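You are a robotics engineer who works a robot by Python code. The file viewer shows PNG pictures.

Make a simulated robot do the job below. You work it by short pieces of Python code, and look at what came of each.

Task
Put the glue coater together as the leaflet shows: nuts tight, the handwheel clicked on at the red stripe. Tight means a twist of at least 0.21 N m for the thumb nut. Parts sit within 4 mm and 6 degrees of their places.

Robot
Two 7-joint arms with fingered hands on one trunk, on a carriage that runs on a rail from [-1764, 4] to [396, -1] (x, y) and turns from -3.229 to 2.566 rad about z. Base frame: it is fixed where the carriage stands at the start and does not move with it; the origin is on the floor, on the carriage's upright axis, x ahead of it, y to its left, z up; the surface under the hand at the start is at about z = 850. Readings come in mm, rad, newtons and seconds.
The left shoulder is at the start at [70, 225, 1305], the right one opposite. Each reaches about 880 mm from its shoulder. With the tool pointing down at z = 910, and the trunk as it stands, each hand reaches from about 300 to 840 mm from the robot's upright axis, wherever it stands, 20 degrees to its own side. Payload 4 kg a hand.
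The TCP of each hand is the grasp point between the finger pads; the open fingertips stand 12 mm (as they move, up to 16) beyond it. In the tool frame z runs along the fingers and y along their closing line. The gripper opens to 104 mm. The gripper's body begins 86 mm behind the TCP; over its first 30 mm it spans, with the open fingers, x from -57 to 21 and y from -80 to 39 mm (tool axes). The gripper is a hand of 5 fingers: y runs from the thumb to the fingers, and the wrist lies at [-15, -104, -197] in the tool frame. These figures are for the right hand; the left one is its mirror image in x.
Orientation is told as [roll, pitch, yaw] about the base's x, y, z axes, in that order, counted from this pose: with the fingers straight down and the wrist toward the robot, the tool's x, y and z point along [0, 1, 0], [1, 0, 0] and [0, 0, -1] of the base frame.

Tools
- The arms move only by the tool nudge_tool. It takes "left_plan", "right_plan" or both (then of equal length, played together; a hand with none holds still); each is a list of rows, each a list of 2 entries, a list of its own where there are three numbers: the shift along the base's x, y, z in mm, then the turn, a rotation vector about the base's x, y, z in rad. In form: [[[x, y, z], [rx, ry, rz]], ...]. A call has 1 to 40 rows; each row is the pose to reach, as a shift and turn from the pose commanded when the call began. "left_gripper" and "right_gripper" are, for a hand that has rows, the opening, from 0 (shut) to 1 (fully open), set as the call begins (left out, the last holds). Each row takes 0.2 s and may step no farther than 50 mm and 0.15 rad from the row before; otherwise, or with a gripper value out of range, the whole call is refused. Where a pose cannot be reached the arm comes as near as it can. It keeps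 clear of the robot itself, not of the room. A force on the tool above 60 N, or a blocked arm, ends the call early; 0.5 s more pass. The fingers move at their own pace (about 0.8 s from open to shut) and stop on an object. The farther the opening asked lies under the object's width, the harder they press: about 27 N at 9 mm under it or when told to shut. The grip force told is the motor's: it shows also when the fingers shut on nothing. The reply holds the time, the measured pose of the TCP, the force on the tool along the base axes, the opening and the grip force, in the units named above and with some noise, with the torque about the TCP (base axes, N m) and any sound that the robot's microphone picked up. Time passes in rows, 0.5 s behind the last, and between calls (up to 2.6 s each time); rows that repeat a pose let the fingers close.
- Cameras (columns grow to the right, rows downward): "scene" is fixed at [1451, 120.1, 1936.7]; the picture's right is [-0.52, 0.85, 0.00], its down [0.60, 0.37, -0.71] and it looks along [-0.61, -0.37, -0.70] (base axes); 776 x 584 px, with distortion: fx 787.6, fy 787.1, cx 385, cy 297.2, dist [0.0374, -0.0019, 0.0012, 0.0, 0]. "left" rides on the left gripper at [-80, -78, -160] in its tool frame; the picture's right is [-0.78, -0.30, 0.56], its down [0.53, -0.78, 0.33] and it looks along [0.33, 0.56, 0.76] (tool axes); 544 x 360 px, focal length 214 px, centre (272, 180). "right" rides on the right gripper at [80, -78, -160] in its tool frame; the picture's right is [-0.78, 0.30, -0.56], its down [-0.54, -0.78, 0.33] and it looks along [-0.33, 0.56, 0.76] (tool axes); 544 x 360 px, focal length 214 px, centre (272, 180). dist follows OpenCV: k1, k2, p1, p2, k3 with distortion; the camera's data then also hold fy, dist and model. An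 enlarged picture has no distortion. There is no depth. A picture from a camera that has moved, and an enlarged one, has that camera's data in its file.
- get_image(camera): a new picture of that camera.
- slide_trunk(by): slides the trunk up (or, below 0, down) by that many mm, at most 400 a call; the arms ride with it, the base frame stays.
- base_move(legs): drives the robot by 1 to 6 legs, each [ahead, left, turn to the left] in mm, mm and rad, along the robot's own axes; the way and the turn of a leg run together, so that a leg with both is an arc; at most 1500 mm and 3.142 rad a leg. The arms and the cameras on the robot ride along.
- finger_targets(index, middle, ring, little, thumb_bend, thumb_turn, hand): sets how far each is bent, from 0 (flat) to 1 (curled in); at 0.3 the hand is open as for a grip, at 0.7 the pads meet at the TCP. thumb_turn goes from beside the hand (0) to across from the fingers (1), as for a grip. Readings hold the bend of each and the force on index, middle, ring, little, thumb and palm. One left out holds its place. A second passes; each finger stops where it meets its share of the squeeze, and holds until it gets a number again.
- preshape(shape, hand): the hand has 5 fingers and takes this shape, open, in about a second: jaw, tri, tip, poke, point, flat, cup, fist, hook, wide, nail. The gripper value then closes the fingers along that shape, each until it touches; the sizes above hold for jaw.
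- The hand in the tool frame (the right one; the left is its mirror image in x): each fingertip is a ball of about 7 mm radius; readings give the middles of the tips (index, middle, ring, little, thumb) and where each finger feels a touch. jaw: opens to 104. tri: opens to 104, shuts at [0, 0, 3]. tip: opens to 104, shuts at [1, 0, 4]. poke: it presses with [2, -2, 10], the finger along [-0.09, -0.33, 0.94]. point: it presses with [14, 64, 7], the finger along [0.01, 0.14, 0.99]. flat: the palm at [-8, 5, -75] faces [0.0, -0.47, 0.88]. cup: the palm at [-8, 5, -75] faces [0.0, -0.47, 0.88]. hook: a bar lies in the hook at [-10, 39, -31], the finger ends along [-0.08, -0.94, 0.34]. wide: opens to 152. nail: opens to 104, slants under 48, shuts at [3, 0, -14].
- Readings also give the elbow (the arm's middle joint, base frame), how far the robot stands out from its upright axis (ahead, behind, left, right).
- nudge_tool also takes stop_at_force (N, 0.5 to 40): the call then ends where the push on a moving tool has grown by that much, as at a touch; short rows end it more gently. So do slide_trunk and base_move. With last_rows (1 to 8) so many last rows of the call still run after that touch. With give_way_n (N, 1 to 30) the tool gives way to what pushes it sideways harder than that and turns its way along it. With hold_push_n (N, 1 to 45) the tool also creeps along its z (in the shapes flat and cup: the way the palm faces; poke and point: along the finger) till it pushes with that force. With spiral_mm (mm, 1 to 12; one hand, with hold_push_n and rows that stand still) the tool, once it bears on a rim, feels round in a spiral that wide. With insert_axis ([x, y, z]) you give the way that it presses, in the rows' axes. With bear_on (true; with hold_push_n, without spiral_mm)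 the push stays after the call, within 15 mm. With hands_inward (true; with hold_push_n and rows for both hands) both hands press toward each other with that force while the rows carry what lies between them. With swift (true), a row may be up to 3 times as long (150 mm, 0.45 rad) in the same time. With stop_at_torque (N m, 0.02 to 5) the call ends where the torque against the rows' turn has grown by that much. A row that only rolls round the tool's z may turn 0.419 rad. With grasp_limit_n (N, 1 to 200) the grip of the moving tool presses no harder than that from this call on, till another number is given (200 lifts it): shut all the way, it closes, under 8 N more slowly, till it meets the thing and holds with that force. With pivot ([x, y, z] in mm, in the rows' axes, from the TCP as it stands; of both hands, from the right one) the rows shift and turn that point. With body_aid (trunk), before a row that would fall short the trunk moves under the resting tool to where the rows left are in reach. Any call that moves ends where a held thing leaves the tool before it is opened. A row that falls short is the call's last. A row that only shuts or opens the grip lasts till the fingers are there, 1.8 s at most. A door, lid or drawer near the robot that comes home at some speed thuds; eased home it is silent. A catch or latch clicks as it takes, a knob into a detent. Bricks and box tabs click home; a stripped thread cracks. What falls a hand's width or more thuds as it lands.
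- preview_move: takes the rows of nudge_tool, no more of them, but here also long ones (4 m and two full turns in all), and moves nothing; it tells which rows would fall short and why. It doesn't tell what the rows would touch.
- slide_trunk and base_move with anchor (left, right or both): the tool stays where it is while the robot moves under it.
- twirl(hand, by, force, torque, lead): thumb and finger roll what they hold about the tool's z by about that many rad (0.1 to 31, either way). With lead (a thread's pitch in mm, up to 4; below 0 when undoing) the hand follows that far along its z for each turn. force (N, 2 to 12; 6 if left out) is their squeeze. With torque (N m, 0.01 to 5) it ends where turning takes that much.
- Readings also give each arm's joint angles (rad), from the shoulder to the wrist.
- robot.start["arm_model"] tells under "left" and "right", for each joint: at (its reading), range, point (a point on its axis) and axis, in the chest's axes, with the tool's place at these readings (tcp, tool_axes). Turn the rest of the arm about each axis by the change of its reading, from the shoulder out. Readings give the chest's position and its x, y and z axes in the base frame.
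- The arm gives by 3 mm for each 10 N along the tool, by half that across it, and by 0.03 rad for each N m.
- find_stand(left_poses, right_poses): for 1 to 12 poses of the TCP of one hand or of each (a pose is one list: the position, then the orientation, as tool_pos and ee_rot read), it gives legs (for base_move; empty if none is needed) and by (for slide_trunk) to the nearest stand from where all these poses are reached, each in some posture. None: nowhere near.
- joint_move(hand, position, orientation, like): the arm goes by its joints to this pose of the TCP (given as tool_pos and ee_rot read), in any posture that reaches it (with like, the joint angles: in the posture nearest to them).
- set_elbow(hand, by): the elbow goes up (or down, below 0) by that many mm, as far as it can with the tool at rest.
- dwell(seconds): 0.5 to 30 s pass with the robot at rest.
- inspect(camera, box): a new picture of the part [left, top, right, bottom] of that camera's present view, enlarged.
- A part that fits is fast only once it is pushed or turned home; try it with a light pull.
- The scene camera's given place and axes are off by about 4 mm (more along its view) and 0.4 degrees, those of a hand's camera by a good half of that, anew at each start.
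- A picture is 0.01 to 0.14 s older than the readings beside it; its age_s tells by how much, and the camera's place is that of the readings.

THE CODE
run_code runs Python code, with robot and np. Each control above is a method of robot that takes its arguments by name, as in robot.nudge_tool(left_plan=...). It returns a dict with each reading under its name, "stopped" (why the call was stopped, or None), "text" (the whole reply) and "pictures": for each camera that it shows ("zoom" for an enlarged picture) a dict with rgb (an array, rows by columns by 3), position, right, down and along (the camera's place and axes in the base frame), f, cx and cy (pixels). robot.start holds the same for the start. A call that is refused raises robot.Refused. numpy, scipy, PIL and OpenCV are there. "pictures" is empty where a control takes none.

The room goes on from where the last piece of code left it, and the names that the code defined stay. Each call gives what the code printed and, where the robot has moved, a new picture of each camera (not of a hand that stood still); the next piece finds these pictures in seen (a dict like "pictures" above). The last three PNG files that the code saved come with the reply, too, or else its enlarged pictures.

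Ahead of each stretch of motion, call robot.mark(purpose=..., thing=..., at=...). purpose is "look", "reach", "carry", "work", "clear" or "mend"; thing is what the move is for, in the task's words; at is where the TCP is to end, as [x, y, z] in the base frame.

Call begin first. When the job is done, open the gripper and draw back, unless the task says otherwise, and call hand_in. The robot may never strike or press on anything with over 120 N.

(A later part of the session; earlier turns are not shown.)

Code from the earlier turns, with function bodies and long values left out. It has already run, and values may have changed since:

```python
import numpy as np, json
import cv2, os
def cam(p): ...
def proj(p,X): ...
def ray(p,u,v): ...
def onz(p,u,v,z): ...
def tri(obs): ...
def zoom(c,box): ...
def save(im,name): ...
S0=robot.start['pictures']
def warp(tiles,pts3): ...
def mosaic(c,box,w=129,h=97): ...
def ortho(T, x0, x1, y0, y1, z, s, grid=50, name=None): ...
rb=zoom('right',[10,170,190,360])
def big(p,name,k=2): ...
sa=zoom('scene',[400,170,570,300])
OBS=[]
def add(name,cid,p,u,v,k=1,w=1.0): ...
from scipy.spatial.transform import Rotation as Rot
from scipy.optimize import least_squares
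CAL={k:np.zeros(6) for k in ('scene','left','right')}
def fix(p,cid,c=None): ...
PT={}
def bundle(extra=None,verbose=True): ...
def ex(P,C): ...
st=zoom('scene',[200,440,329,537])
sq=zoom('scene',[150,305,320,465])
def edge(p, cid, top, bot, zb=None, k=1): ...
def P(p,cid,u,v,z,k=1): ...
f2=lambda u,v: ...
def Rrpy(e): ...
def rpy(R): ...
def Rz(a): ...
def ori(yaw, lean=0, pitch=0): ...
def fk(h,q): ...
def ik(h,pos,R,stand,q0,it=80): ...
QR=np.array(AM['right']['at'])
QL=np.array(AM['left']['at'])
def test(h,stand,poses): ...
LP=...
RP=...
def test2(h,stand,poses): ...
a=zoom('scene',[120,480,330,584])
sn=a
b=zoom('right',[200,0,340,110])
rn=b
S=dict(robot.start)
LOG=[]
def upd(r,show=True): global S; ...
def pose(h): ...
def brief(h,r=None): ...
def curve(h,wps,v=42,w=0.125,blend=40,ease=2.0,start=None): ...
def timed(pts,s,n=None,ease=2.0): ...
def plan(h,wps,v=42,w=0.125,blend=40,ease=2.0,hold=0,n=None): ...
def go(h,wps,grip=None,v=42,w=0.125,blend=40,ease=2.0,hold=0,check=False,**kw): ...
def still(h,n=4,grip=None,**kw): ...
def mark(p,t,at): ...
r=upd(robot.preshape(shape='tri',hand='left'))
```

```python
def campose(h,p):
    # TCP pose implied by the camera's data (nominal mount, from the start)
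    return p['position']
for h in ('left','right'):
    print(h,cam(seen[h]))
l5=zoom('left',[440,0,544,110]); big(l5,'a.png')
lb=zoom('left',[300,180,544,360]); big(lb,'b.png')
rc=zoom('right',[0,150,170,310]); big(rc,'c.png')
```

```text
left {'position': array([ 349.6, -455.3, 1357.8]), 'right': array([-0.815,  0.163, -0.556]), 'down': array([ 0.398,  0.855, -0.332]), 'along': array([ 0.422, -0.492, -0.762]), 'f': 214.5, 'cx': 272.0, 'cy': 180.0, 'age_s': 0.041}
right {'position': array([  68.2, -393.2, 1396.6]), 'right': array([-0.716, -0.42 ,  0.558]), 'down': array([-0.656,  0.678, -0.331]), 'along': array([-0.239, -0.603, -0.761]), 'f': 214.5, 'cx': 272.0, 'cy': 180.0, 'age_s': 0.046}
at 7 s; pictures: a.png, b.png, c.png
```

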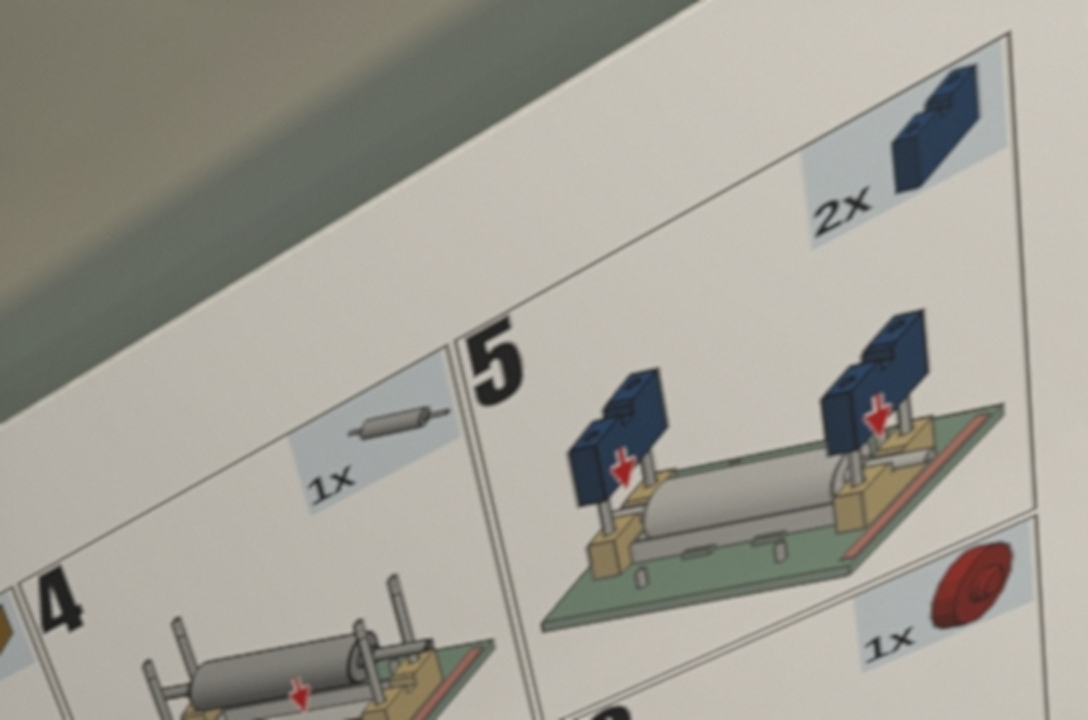

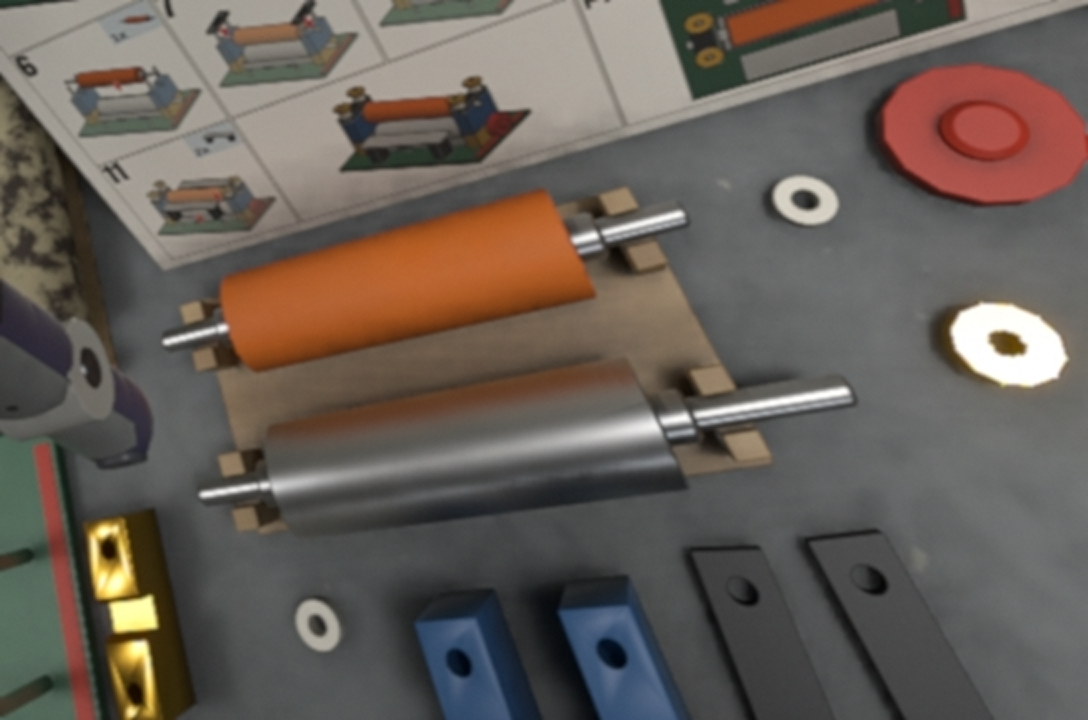

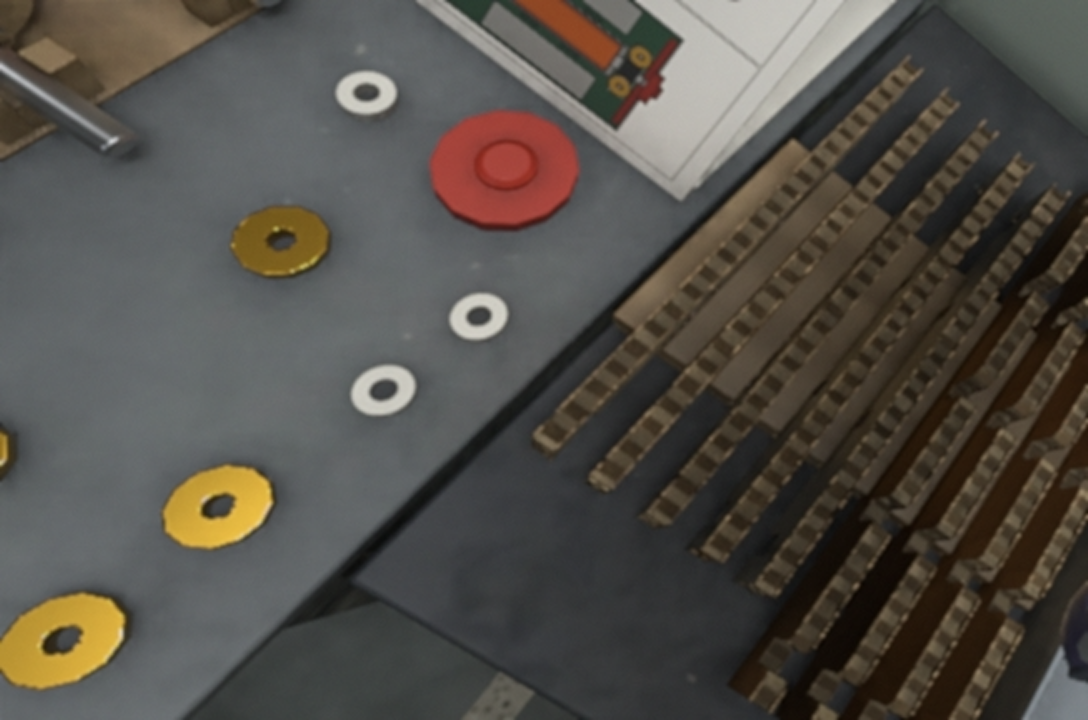

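```python
for n,u,v in [('S1',805,200),('N1',1008,343),('S0',318,624),('B1b',458,661),('B2b',611,653),('K1b',741,590),('K2b',869,579),('Wb',985,127),('GA2',107,549)]: add(n,'left',lb,u,v,2)
for n,u,v in [('S1',366,92),('N1',281,239),('Wb',505,162),('S2',479,316),('S3',383,389),('N2',218,506),('N3',62,640)]: add(n,'right',rc,u,v,2)
for n,u,v in [('N2',478,206),('N3',576,241),('S2',305,133),('S3',377,163),('Wb',168,126)]: add(n,'scene',sa,u,v)
add('K1b','right',rb,429,358,2)
def key(o): return (o[1],)+tuple(np.round(o[2]['position'],1))
def bundle(extra=None,verbose=True,sp=0.6,sr=0.0012):
    names=sorted({o[0] for o in OBS if sum(1 for q in OBS if q[0]==o[0])>1})
    X0=[PT[n] if n in PT else tri([(fix(o[2],o[1]),o[3],o[4]) for o in OBS if o[0]==n])[0] for n in names]
    ids=['scene','left','right']; O=[o for o in OBS if o[0] in names]
    keys=sorted({key(o) for o in O if o[1]!='scene'}); nk=len(keys)
    ci=np.array([ids.index(o[1]) for o in O]); ki=np.array([keys.index(key(o)) if o[1]!='scene' else nk for o in O]); ni=np.array([names.index(o[0]) for o in O])
    M=[]
    for o in O:
        U,_,Vt=np.linalg.svd(np.stack([o[2]['right'],o[2]['down'],o[2]['along']],1)); M.append(U@Vt)
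    M=np.array(M); C0=np.array([o[2]['position'] for o in O]); xy=np.array([[(o[3]-o[2]['cx'])/o[2]['f'],(o[4]-o[2]['cy'])/o[2]['f']] for o in O]); W=np.array([o[5] for o in O])
    def res(x):
        C=x[:18].reshape(3,6); K=np.vstack([x[18:18+6*nk].reshape(-1,6),np.zeros(6)]); Pp=x[18+6*nk:].reshape(-1,3)
        c=C[ci]+K[ki]
        d=np.einsum('nij,ni->nj',M,Pp[ni]-C0)-c[:,:3]; d=Rot.from_rotvec(c[:,3:]).inv().apply(d)
        r=list(((d[:,:2]-xy*d[:,2:])/0.35*W[:,None]).ravel())
        r+=list(C[0]/np.array([3,3,6,.005,.005,.005]))+list((C[1:]/np.array([1.7,1.7,3,.003,.003,.003])).ravel())+list((K[:-1]/np.array([sp]*3+[sr]*3)).ravel())
        if extra: r+=list(extra(dict(zip(names,Pp)),C))
        return np.array(r)
    x0=np.concatenate([CAL[k] for k in ids]+[np.zeros(6*nk),np.ravel(X0)])
    s=least_squares(res,x0,x_scale=np.r_[[1,1,1,.001,.001,.001]*(3+nk),np.ones(len(names)*3)])
    for i,k in enumerate(ids): CAL[k]=s.x[6*i:6*i+6]
    PT.update(dict(zip(names,s.x[18+6*nk:].reshape(-1,3))))
    if verbose:
        print('rms',np.sqrt(np.mean(s.fun**2)))
        for k in ids: print(k,np.round(CAL[k][:3],2),np.round(CAL[k][3:]*1000,1))
        for k,d in zip(keys,s.x[18:18+6*nk].reshape(-1,6)): print('  ',k[0],np.array(k[1:]),np.round(d[:3],1),np.round(d[3:]*1000,1))
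        E={}
        for i,o in enumerate(O): E.setdefault(o[0],[]).append(round(float(np.hypot(*s.fun[2*i:2*i+2])*0.35/o[5]),1))
        for n in names:
            if verbose is True or n[0] in verbose: print(n,np.round(PT[n],1),E[n])
    return s
def ex(P,C):
    r=[]
    for i in '1234': r+=list((P['R%st'%i]-P['R%sb'%i])[:2]/0.3)
    for g in (['R1t','R2t','R3t','R4t'],['R1b','R2b','R3b','R4b'],['D1t','D2t','D3t','D4t'],['GA1','GA2','GB1','GB2'],['B1a','B1b','B2a','B2b'],['N0','N1','N2','N3'],['S0','S1','S2','S3'],['K1b','K2a','K2b']):
        z=np.array([P[n][2] for n in g]); r+=list((z-z.mean())/0.2)
    return r
s=bundle(ex)
rows=go('left',[((800,-420,1130),ori(-130),150),((976,-393,1020),ori(-179),60),((976,-393,930),ori(-179))],check=True)
```

```text
rms 0.8825046484723134
scene [-2.85  2.18  5.21] [8.2 1.9 1.2]
left [-0.27  1.01 -4.75] [-1.6 -2.  -1.9]
right [-0.81  1.45 -3.12] [ 4.  -3.4  2.8]
   left [ 349.6 -455.3 1357.8] [ 0.2  0.3 -0.4] [-0.9  0.5 -0.1]
   left [ 441.8 -120.5 1357.3] [-0.2 -0.1  0.2] [ 0.6 -0.8 -0.2]
   right [  68.2 -393.2 1396.6] [-0.2 -0.4  0.1] [ 0.6 -0.2  0.7]
   right [ 334.9 -387.4 1396.9] [ 0.1  0.6 -0.2] [ 0.  -0.3 -0.2]
B1a [ 447.8 -304.8  915.5] [0.3, 0.2]
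B1b [ 447.6 -365.   915.5] [0.0, 0.1, 0.1]
B2a [ 393.7 -304.6  915.5] [0.5, 0.3]
B2b [ 393.6 -364.8  915.5] [0.1, 0.3, 0.3]
D1t [ 720.8 -321.5  883.2] [0.2, 0.1, 0.2]
D2t [ 719.8 -453.2  883.2] [0.3, 0.4, 0.6]
D3t [ 840.5 -322.   883. ] [0.5, 0.2, 0.6]
D4t [ 839.1 -453.3  883.1] [0.9, 0.5, 1.1]
GA1 [ 606.5 -356.6  893.5] [0.2, 0.2]
GA2 [ 605.9 -416.6  893.5] [0.0, 0.4, 0.4]
GB1 [ 552.3 -291.5  893.5] [0.2, 0.2]
GB2 [ 612.3 -301.4  893.6] [0.3, 0.2]
K1b [ 345.2 -371.1  862.9] [0.2, 0.3]
K2a [ 303.6 -311.3  862.8] [0.3, 0.2]
K2b [ 304.7 -371.3  862.9] [0.3, 0.3, 0.2]
N0 [ 235.  -331.3  865. ] [0.2, 0.1]
N1 [ 227.6 -438.9  865.1] [0.2, 0.2, 0.2, 0.0]
N2 [ 165. -357.  865.] [0.3, 0.3]
N3 [ 165.1 -305.9  865. ] [0.0, 0.1]
R1b [ 676.  -357.7  863.6] [0.4, 0.3, 0.4]
R1t [ 676.1 -357.7 1011. ] [0.6, 0.5, 0.2]
R2b [ 675.9 -417.7  863.6] [0.3, 0.9, 0.5]
R2t [ 675.8 -417.7 1011. ] [0.7, 0.3, 0.2]
R3b [ 885.7 -357.9  863.7] [0.2, 0.7, 0.6]
R3t [ 885.4 -357.9 1010.8] [0.7, 0.5, 0.1, 0.2]
R4b [ 885.2 -417.8  863.8] [0.1, 1.3, 0.6]
R4t [ 884.7 -417.6 1010.3] [0.6, 2.5, 1.0]
S0 [ 517.2 -372.5  863. ] [0.1, 0.3, 0.4]
S1 [ 256.7 -503.4  863.1] [0.3, 0.2, 0.4, 0.1]
S2 [ 154.  -456.2  862.9] [0.1, 0.2]
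S3 [ 157.6 -414.9  863. ] [0.0, 0.0]
Wb [ 195.1 -512.   871.9] [0.4, 0.1, 0.4]
20 every row is in reach
left fingertips at the last pose, as now bent (base frame): [[918.0, -385.0, 927.0], [917.0, -402.0, 926.0], [983.0, -417.0, 982.0], [985.0, -429.0, 987.0], [1035.0, -392.0, 928.0]]
at 7 s; pictures: scene
```

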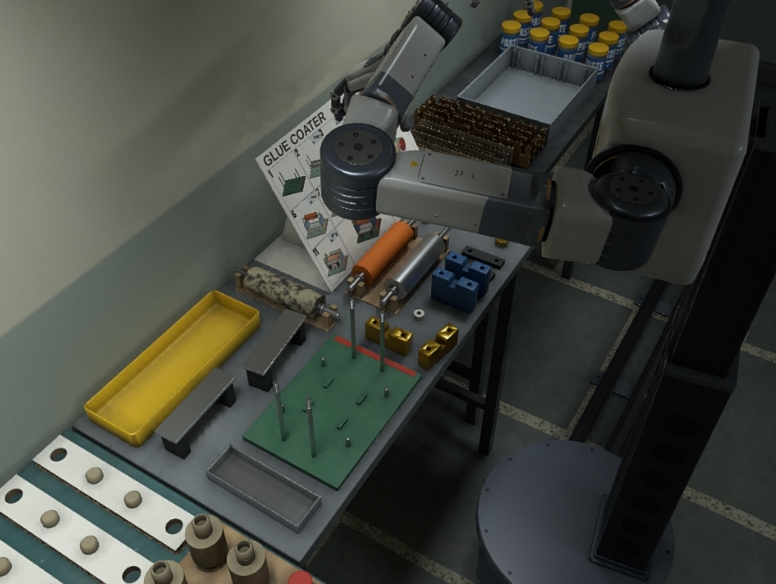

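```python
mark('reach','glue tray',[975,-393,935])
r=go('left',[((800,-420,1140),ori(-130),150),((976,-393,1080),ori(-179),45),((976,-393,935),ori(-179))],grip=0.82)
print(S['left_fingertips'],S['left_joint angles'],S['chest position'])
```

```text
t=11.4 left pos [ 974.8 -390.9  936.1] rpy° [   0.2   -0.1 -179.2] F [0.6, -0.7, 1.4] T [-0.03, 0.02, 0.01] w 85.1 grip 0.1 ff [0.1, 0.0, 0.0, 0.0, 0.0, 0.0] stopped: None
   >> ["left joints allow a turn about the tool's z of: [1.222, -1.396]"]
[[-9.2, 49.9, 3.6], [9.1, 49.4, 4.1], [24.5, -7.3, -55.4], [35.9, -8.4, -62.1], [0.0, -50.7, 2.9]] [1.07, 1.122, -1.335, 0.92, 2.131, -1.541, -2.047] [395.4, -1.4, 1304.0]
at 11 s; pictures: scene, left
```

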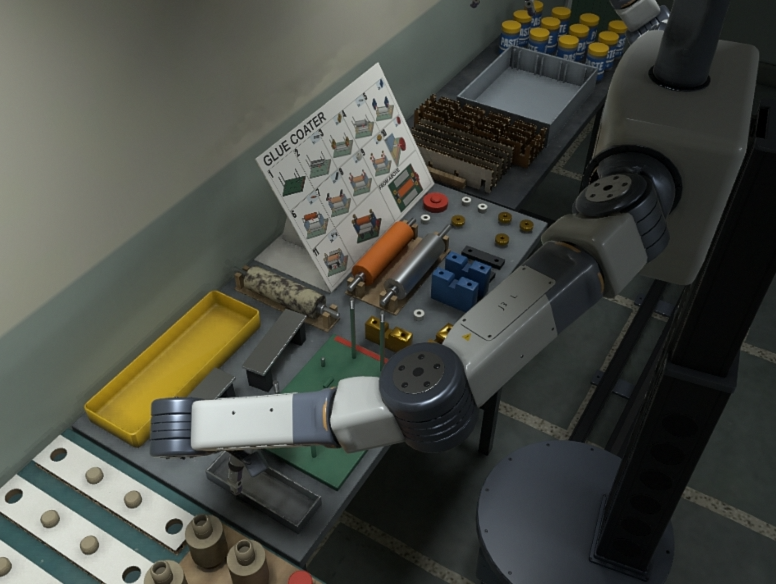

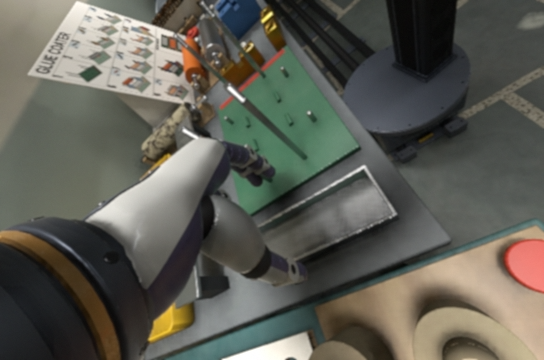

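```python
print(cam(seen['left']))
# nominal mount from the start
def mount(h):
    p=S0[h]; R=Rrpy(robot.start[h+'_ee_rot']); return R.T@(p['position']-robot.start[h+'_tool_pos']), R.T@np.stack([p['right'],p['down'],p['along']],1)
print(mount('left')); p=seen['left']; pp,R=pose('left'); print(R.T@(p['position']-pp), R.T@np.stack([p['right'],p['down'],p['along']],1))
def overlay(p,cid,pts,name,k=2,lines=()):
    im=cv2.resize(p['rgb'],None,fx=k,fy=k,interpolation=cv2.INTER_CUBIC); q=fix(p,cid)
    g=lambda X:tuple(int(round(a*16)) for a in np.clip((proj(q,X)+.5)*k-.5,-5000,5000))
    for X in pts: cv2.circle(im,g(X),32,(255,0,255),1,cv2.LINE_AA,4)
    for L_ in lines:
        for A,B in zip(L_[:-1],L_[1:]): cv2.line(im,g(A),g(B),(0,255,255),1,cv2.LINE_AA,4)
    save(im,name)
l1=zoom('left',[160,20,380,190]); l2=zoom('left',[240,150,420,290])
overlay(l1,'left',[PT[n] for n in PT],'a.png'); overlay(l2,'left',[],'b.png')
```

```text
{'position': array([1051.6, -307.8, 1096.1]), 'right': array([ 0.284,  0.779, -0.558]), 'down': array([ 0.785, -0.524, -0.332]), 'along': array([-0.551, -0.344, -0.76 ]), 'f': 214.5, 'cx': 272.0, 'cy': 180.0, 'age_s': 0.055}
(array([ -80.925,  -78.243, -159.119]), array([[-0.776,  0.536,  0.333],
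       [-0.299, -0.777,  0.554],
       [ 0.556,  0.331,  0.763]]))
[ -81.568  -77.602 -160.401] [[-0.777  0.534  0.334]
 [-0.296 -0.778  0.554]
 [ 0.555  0.332  0.763]]
at 11 s; pictures: a.png, b.png
```

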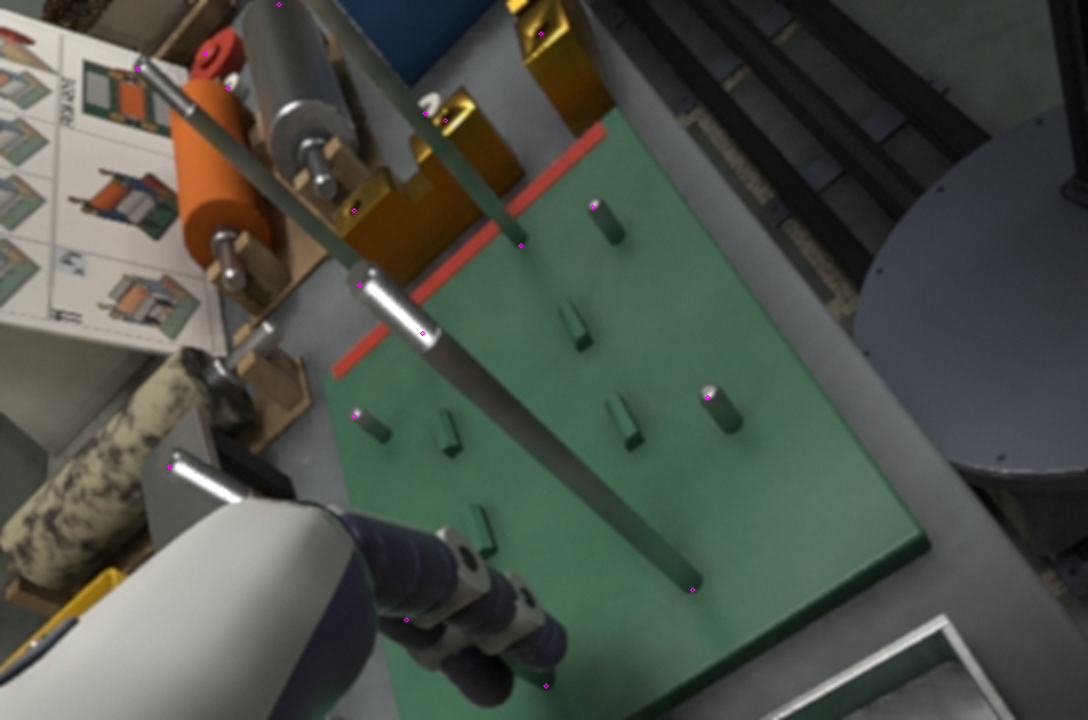

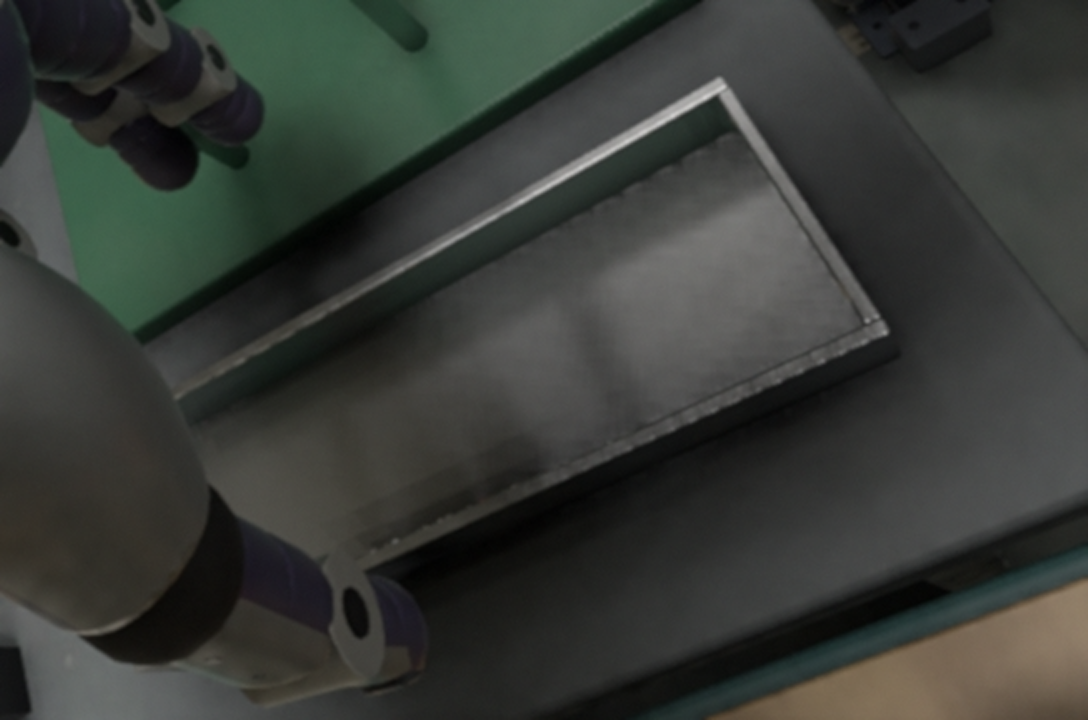

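```python
for n,u,v in [('R2t',142,63),('R3t',363,272),('R4t',174,457),('R3b',692,583),('R1b',518,238),('D1t',595,203),('D2t',357,411),('D3t',708,390),('GB2',541,28),('GA2',352,207)]: add(n,'left',l1,u,v,2,w=0.8)
add('Tc1','left',l2,721,77,2); add('Tc2','left',l2,889,331,2); add('R4b','left',l2,236,155,2,w=0.5)
add('Tc1','scene',st,1455,682,2); add('Tc2','scene',st,1173,1042,2)
OBS=[o for o in OBS if not (o[0]=='R4t' and o[1]=='right')]
s=bundle(ex,verbose='RDTGS')
```

```text
rms 0.7433210405389951
scene [-1.05  0.3   6.03] [ 7.1  1.3 -0. ]
left [-0.31  1.66 -5.03] [-2.4 -1.5 -2.1]
right [-1.64  0.57 -2.72] [ 2.7 -3.7  1. ]
   left [ 349.6 -455.3 1357.8] [ 0.4  0.2 -0.2] [-0.6  0.6 -0.5]
   left [ 441.8 -120.5 1357.3] [-0.2 -0.1  0.4] [ 0.4 -1.2  0.1]
   left [1051.6 -307.8 1096.1] [-0.3  0.1 -0.4] [-0.2  0.4  0.1]
   right [  68.2 -393.2 1396.6] [-0.1 -0.4  0. ] [ 0.6 -0.1  0.6]
   right [ 334.9 -387.4 1396.9] [-0.1  0.4 -0.1] [-0.1 -0.5 -0.4]
D1t [ 719.6 -320.8  882.9] [0.3, 0.1, 0.3, 0.6]
D2t [ 718.7 -452.3  882.9] [0.4, 0.4, 0.6, 0.7]
D3t [ 839.  -321.1  882.7] [0.5, 0.2, 0.4, 0.2]
D4t [ 837.8 -452.3  882.9] [0.8, 0.8, 1.2]
GA1 [ 605.5 -355.8  893.8] [0.2, 0.2]
GA2 [ 605.1 -415.9  893.8] [0.2, 0.7, 0.3, 1.1]
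GB1 [ 551.3 -291.   893.8] [0.2, 0.2]
GB2 [ 611.2 -300.7  893.9] [0.2, 0.2, 0.3]
R1b [ 674.7 -356.9  863.8] [0.6, 0.3, 0.4, 1.6]
R1t [ 674.8 -356.9 1011.1] [0.4, 0.4, 0.3]
R2b [ 674.8 -416.8  863.6] [0.2, 0.8, 0.5]
R2t [ 674.7 -416.7 1011. ] [0.7, 0.2, 0.1, 0.9]
R3b [ 884.2 -357.   863.6] [0.3, 0.3, 0.6, 0.5]
R3t [ 883.9 -357.  1010.9] [0.5, 0.4, 0.6, 0.4, 0.3]
R4b [ 884.  -416.9  863.6] [0.1, 0.7, 0.7, 0.9]
R4t [ 884.  -416.8 1010.9] [0.4, 0.7, 0.7]
S0 [ 516.5 -371.8  863.3] [0.1, 0.2, 0.3]
S1 [ 256.6 -502.7  863.4] [0.2, 0.2, 0.4, 0.1]
S2 [ 154.  -455.7  863.3] [0.1, 0.2]
S3 [ 157.5 -414.4  863.4] [0.1, 0.1]
Tc1 [ 944.7 -301.2  874.9] [0.1, 0.1]
Tc2 [1004.5 -302.2  875.2] [0.3, 0.3]
at 11 s; pictures: none, as the robot has not moved
```

```python
mark('reach','glue tray',[973,-392,870])
r=go('left',[((973,-392,900),ori(-181),15),((973,-392,870),ori(-181))],v=20)
r=still('left',1,grip=0.0,grasp_limit_n=14)
print(S['left_fingertips'])
l3=zoom('left',[200,110,460,330]); big(l3,'a.png')
```

```text
t=13.0 left pos [ 976.2 -392.3  867.6] rpy° [ -0.1   0.3 179.3] F [0.5, 0.2, 0.7] T [0.01, 0.0, 0.0] w 85.1 grip 0.1 ff [0.1, 0.1, 0.1, 0.1, 0.0, 0.0] stopped: None
   >> ["left joints allow a turn about the tool's z of: [1.047, -1.396]"]
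t=14.9 left pos [ 976.2 -392.3  867.8] rpy° [ -0.1   0.3 179.3] F [0.4, -0.8, 0.4] T [0.04, 0.02, 0.03] w 53.3 grip 14.0 ff [6.9, 7.1, 0.1, 0.1, 14.2, 0.0] stopped: None
   >> ["left joints allow a turn about the tool's z of: [1.047, -1.396]"]
[[-8.9, 33.7, 4.6], [8.3, 34.2, 3.7], [24.0, -7.9, -61.2], [36.2, -7.8, -66.9], [0.2, -36.5, 3.8]]
at 15 s; pictures: scene, left, a.png
```

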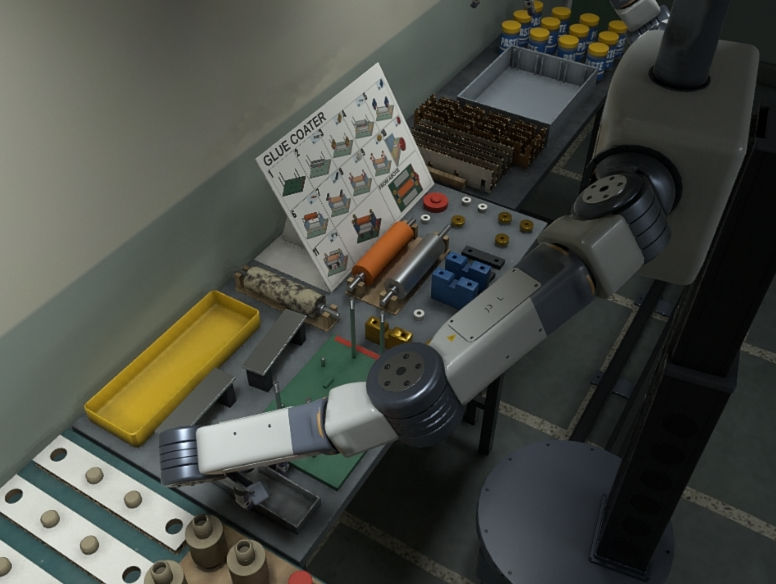

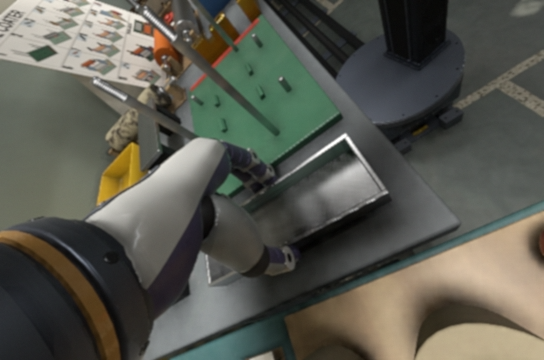

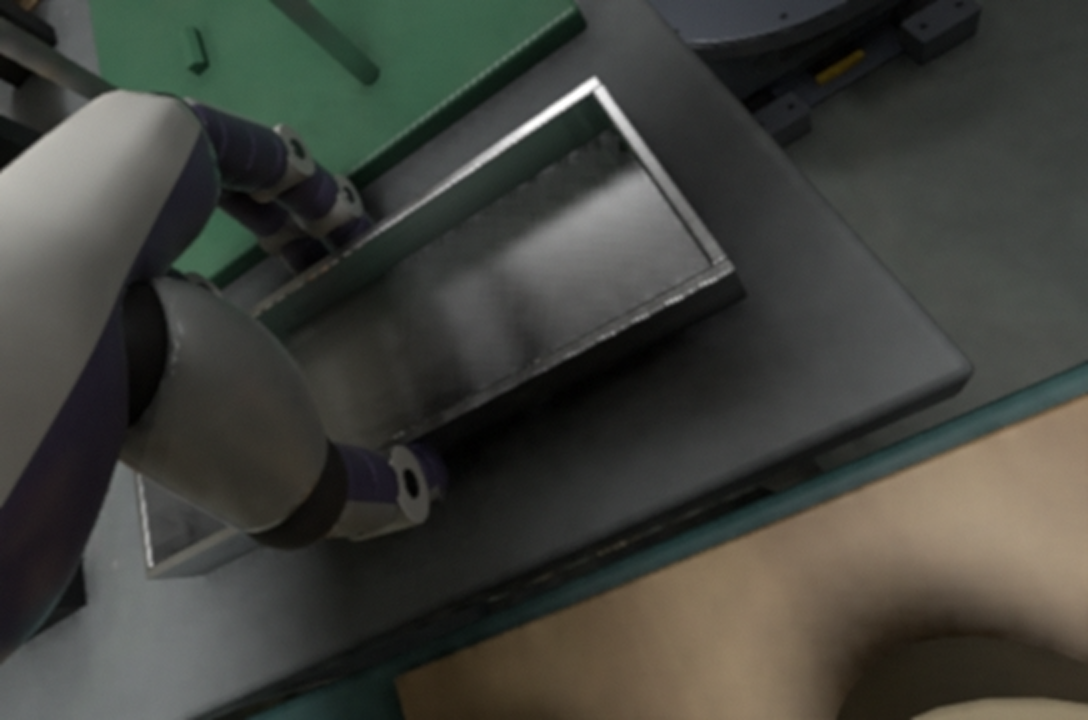

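```python
MNT={'left':np.array([-80,-78,-160.]),'right':np.array([80,-78,-160.])}
def ortho_R(M):
    U,_,Vt=np.linalg.svd(M); return U@Vt
MR={'left':ortho_R(np.array([[-0.7765,0.535,0.3335],[-0.2975,-0.7775,0.554],[0.5555,0.3315,0.763]]))}
Fx=np.diag([-1,1,1.]); MR['right']=Fx@MR['left']@np.diag([-1,1,1.])
def tcp_of(h,p):
    R=ortho_R(np.stack([p['right'],p['down'],p['along']],1))@MR[h].T
    return p['position']-R@MNT[h],R
print(r['pictures'].keys())
for p in (r['pictures'].get('left'),l3,seen['left'],l1,S0['left']):
    if p: t,R=tcp_of('left',p); print(t,np.degrees(rpy(R)))
t,R=tcp_of('right',S0['right']); print(t,np.degrees(rpy(R)))
for z in (872,875):
    c=[P(l3,'left',u,v,z,2) for u,v in [(595,76),(736,268),(147,574)]]; print(z,c,np.linalg.norm(c[0]-c[1]),np.linalg.norm(c[1]-c[2]),(c[0]+c[2])/2,np.degrees(np.arctan2(*(c[1]-c[2])[1::-1])))
l4=zoom('left',[170,0,350,150]); overlay(l4,'left',[PT[n] for n in PT],'a.png')
```

```text
dict_keys([])
[ 973.332 -392.886  867.625] [ -0.073   0.128 179.405]
[ 973.332 -392.886  867.625] [ -0.073   0.128 179.405]
[ 974.443 -389.399  936.499] [   0.154   -0.134 -179.139]
[ 519.628  -40.415 1197.259] [-0.019  0.01   0.102]
[ 413.355 -467.385 1237.115] [-0.013 -0.144  0.038]
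872 [array([ 943.822, -303.604,  872.   ]), array([1004.787, -304.261,  872.   ]), array([1000.477, -485.571,  872.   ])] 60.96797570629777 181.36151047487428 [ 972.149 -394.588  872.   ] 88.6382307301856
875 [array([ 945.93 , -303.788,  875.   ]), array([1005.747, -304.433,  875.   ]), array([1001.518, -482.33 ,  875.   ])] 59.820321795133296 177.94758300852934 [ 973.724 -393.059  875.   ] 88.6382307301856
at 15 s; pictures: a.png
```

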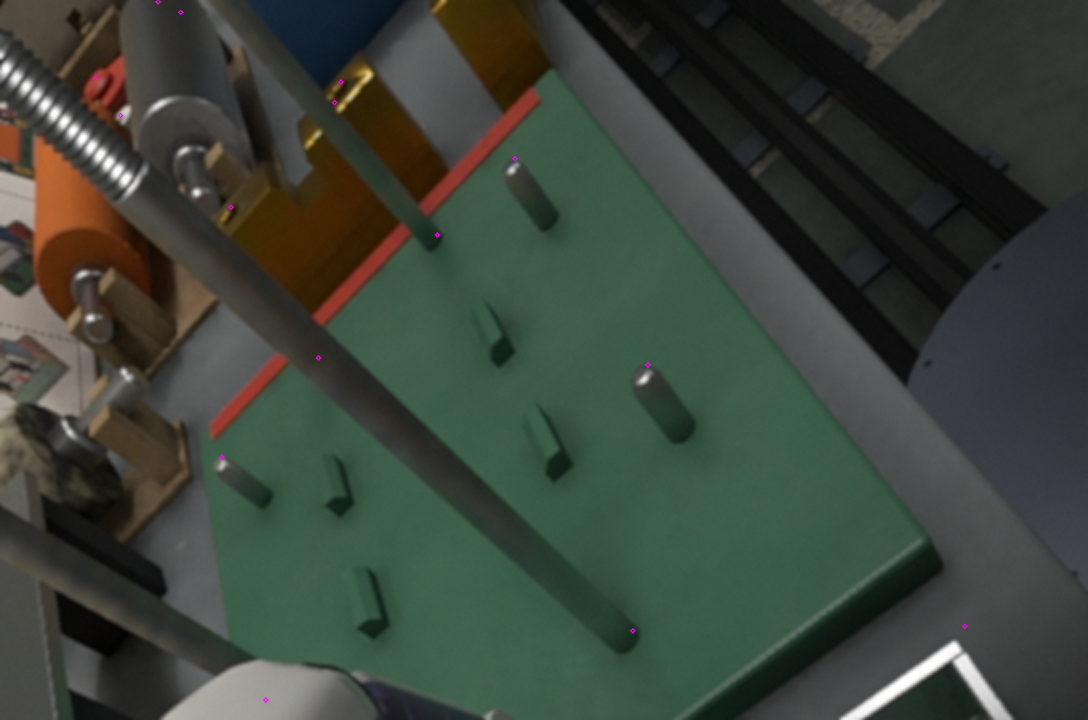

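```python
for n,u,v in [('R3b',624,639),('R1b',430,241),('D1t',513,165),('D2t',222,463),('D3t',644,374),('GA2',229,213),('GA1',341,88)]: add(n,'left',l4,u,v,2,w=0.8)
l6=zoom('left',[80,0,220,110]); overlay(l6,'left',[PT[n] for n in PT],'a.png')
s=bundle(ex,verbose='RDT')
```

```text
rms 0.7766865337400517
scene [-1.75  0.18  5.77] [7.1 1.6 0.6]
left [-0.04  1.46 -5.24] [-1.9 -1.7 -1.7]
right [-1.56  0.8  -2.76] [ 2.5 -3.3  1.5]
   left [ 349.6 -455.3 1357.8] [ 0.4  0.2 -0.1] [-0.4  0.6 -0.4]
   left [ 441.8 -120.5 1357.3] [-0.1  0.   0.4] [ 0.3 -1.1  0.1]
   left [1051.6 -307.8 1096.1] [-0.8  0.6 -0.2] [-0.8  0.2  0.1]
   left [1051.8 -313.9 1027.9] [ 0.5 -0.6 -0.4] [ 0.7  0.1 -0.2]
   right [  68.2 -393.2 1396.6] [-0.  -0.4  0. ] [ 0.6 -0.   0.6]
   right [ 334.9 -387.4 1396.9] [-0.2  0.5 -0.1] [-0.2 -0.5 -0.4]
D1t [ 719.6 -321.2  882.7] [0.3, 0.1, 0.4, 0.6, 0.4]
D2t [ 718.7 -452.8  882.6] [0.5, 0.3, 0.7, 0.6, 0.7]
D3t [ 839.1 -321.7  882.5] [0.4, 0.2, 0.5, 0.3, 0.3]
D4t [ 837.8 -452.9  882.7] [0.7, 0.7, 1.2]
R1b [ 674.6 -357.4  863.8] [0.8, 0.2, 0.5, 1.4, 1.4]
R1t [ 674.7 -357.4 1011. ] [0.4, 0.3, 0.3]
R2b [ 674.7 -417.2  863.6] [0.2, 0.8, 0.5]
R2t [ 674.6 -417.2 1010.9] [0.7, 0.2, 0.1, 0.8]
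R3b [ 884.2 -357.7  863.5] [0.3, 0.2, 0.7, 0.4, 0.8]
R3t [ 883.9 -357.6 1010.8] [0.6, 0.4, 0.6, 0.4, 0.4]
R4b [ 884.  -417.5  863.6] [0.1, 0.7, 0.8, 0.8]
R4t [ 884.  -417.4 1010.8] [0.4, 0.7, 0.8]
Tc1 [ 945.  -301.7  875.1] [0.0, 0.0]
Tc2 [1004.7 -302.7  875.5] [0.3, 0.3]
at 15 s; pictures: a.png
```

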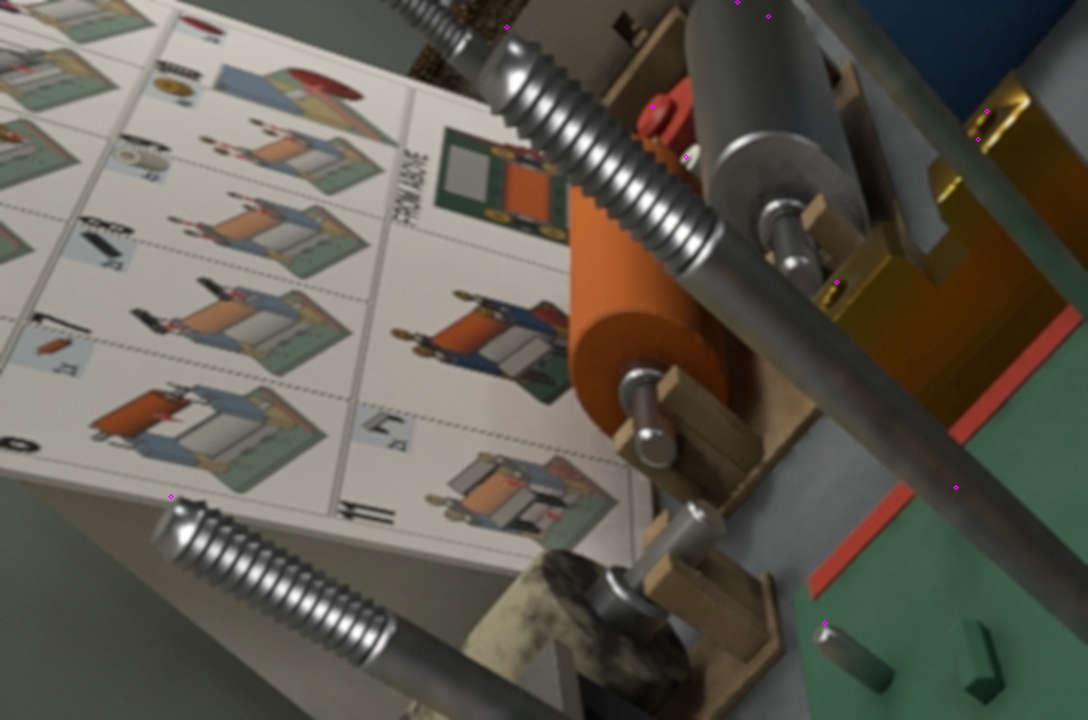

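```python
add('R3t','left',l6,497,55,2); add('R4t','left',l6,163,518,2)
s=bundle(ex,verbose='RD',sp=1.1)
EST={'left':[np.array([974.3,-392.4,867.9]),0.5],'right':[np.array([1.0,-484.0,1236.5]),0.5]}
def pose(h): return EST[h][0].copy(),Rrpy(S[h+'_ee_rot'])
def kf(h,z,var):
    x,Pv=EST[h]; k=Pv/(Pv+var); EST[h]=[x+k*(np.array(z)-x),(1-k)*Pv]
def run(plans,**kw):
    a=dict(kw)
    for h,(rows,grip) in plans.items():
        a[h+'_plan']=rows
        if grip is not None: a[h+'_gripper']=float(grip)
    r=upd(robot.nudge_tool(**a))
    for h,(rows,grip) in plans.items():
        d=np.array(rows[-1][0]); ang=np.linalg.norm(rows[-1][1])
        free=(r['stopped'] is None) and not any(k in kw for k in ('hold_push_n','give_way_n','pivot'))
        moved=np.linalg.norm(d)+ang*200
        EST[h][0]=EST[h][0]+d; EST[h][1]+=min(1.0,0.03+moved/150) if free else 100
        if np.linalg.norm(EST[h][0]-S[h+'_tool_pos'])>5: EST[h][1]+=100
        if moved>0.3 or not free: kf(h,S[h+'_tool_pos'],1.1)
        brief(h); print('   est',np.round(EST[h][0],1))
    return r
def go(h,wps,grip=None,v=42,w=0.125,blend=40,ease=2.0,hold=0,check=False,**kw):
    rows=plan(h,wps,v,w,blend,ease,hold)
    if check:
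        print(len(rows),robot.preview_move(**{h+'_plan':rows})['text']); return rows
    return run({h:(rows,grip)},**kw)
def still(h,n=4,grip=None,**kw): return run({h:([[[0,0,0],[0,0,0]]]*n,grip)},**kw)
CEN=np.mean([PT['R%db'%i] for i in (1,2,3,4)],0); print(CEN)
tx,ty=CEN[0]-0.9,CEN[1]+0.4
W=[((974,-392.4,1068),ori(-180.6),25),((tx,ty,1068),ori(-89.2),25),((tx,ty,900),ori(-89.2))]
rows=go('left',W,check=True)
```

```text
rms 0.7584879855710436
scene [-1.92  0.07  5.81] [7.  1.7 0.7]
left [ 0.09  1.27 -4.96] [-2.1 -1.9 -1.5]
right [-1.45  0.61 -2.52] [ 2.4 -3.2  1.4]
   left [ 349.6 -455.3 1357.8] [ 0.7  0.3 -0.2] [-0.3  0.3 -0.2]
   left [ 441.8 -120.5 1357.3] [-0.1  0.   0.5] [ 0.5 -0.8  0.1]
   left [1051.6 -307.8 1096.1] [-1.1  1.  -0.4] [-0.5  0.7  0.2]
   left [1051.8 -313.9 1027.9] [ 0.6 -0.8 -0.5] [-0.  -0.5 -0.3]
   right [  68.2 -393.2 1396.6] [-0.3 -0.6 -0.1] [ 0.2 -0.2  0.3]
   right [ 334.9 -387.4 1396.9] [-0.4  0.8 -0.3] [ 0.2 -0.4 -0.1]
D1t [ 719.7 -321.2  882.6] [0.3, 0.1, 0.4, 0.6, 0.5]
D2t [ 718.8 -452.9  882.6] [0.5, 0.3, 0.7, 0.5, 0.7]
D3t [ 839.1 -321.7  882.5] [0.4, 0.2, 0.5, 0.2, 0.3]
D4t [ 837.9 -453.   882.6] [0.7, 0.7, 1.2]
R1b [ 674.7 -357.5  863.7] [0.8, 0.2, 0.5, 1.4, 1.3]
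R1t [ 674.8 -357.4 1010.9] [0.4, 0.3, 0.3]
R2b [ 674.8 -417.3  863.5] [0.2, 0.8, 0.5]
R2t [ 674.6 -417.2 1010.9] [0.7, 0.2, 0.1, 0.8]
R3b [ 884.2 -357.7  863.4] [0.3, 0.2, 0.7, 0.5, 0.6]
R3t [ 883.9 -357.7 1010.7] [0.6, 0.4, 0.6, 0.4, 0.4, 0.1]
R4b [ 884.1 -417.6  863.5] [0.1, 0.7, 0.8, 0.9]
R4t [ 884.  -417.6 1010.8] [0.4, 0.7, 0.8, 0.2]
[ 779.452 -387.525  863.542]
23 every row is in reach
left fingertips at the last pose, as now bent (base frame): [[770.0, -422.0, 897.0], [787.0, -422.0, 897.0], [802.0, -381.0, 962.0], [814.0, -380.0, 968.0], [778.0, -352.0, 898.0]]
at 15 s; pictures: scene
```

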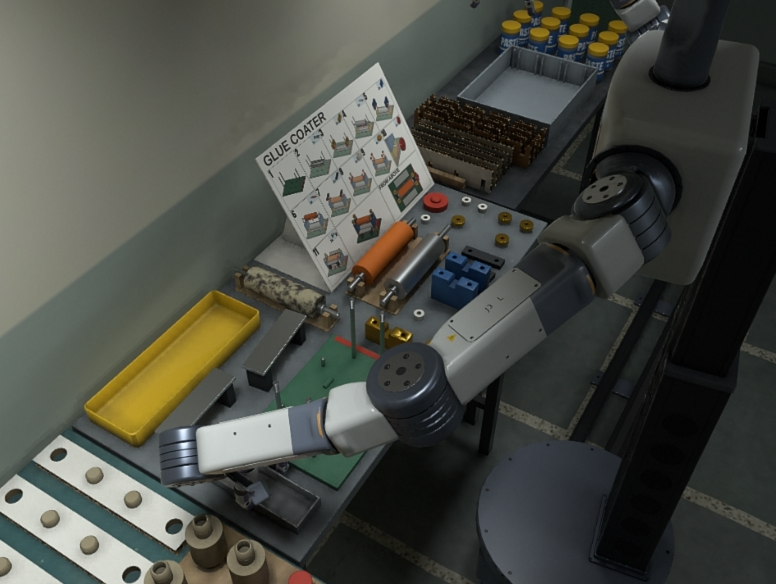

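```python
mark('carry','glue tray',[tx,ty,900])
r=go('left',W,v=36,w=0.11)
def look(h,box,name=None,pts=None,lines=()):
    p=zoom(h,box)
    if name: overlay(p,h,pts if pts is not None else [],name,lines=lines)
    return p
l7=look('left',[170,90,420,330],'a.png',[PT[n] for n in PT])
print(tcp_of('left',l7)[0])
s7=zoom('scene',[240,330,420,490]); big(s7,'b.png')
```

```text
t=20.9 left pos [ 777.8 -387.   900.4] rpy° [  0.1  -0.2 -89.6] F [-0.1, -0.5, -1.6] T [0.0, -0.05, 0.01] w 53.2 grip 14.0 ff [6.9, 7.3, 0.0, 0.0, 14.2, 0.1] stopped: None
   >> ["left joints allow a turn about the tool's z of: [0.349, -2.094]"]
   est [ 778.1 -387.1  900.2]
[ 776.688 -389.026  901.055]
at 21 s; pictures: scene, left, a.png, b.png
```

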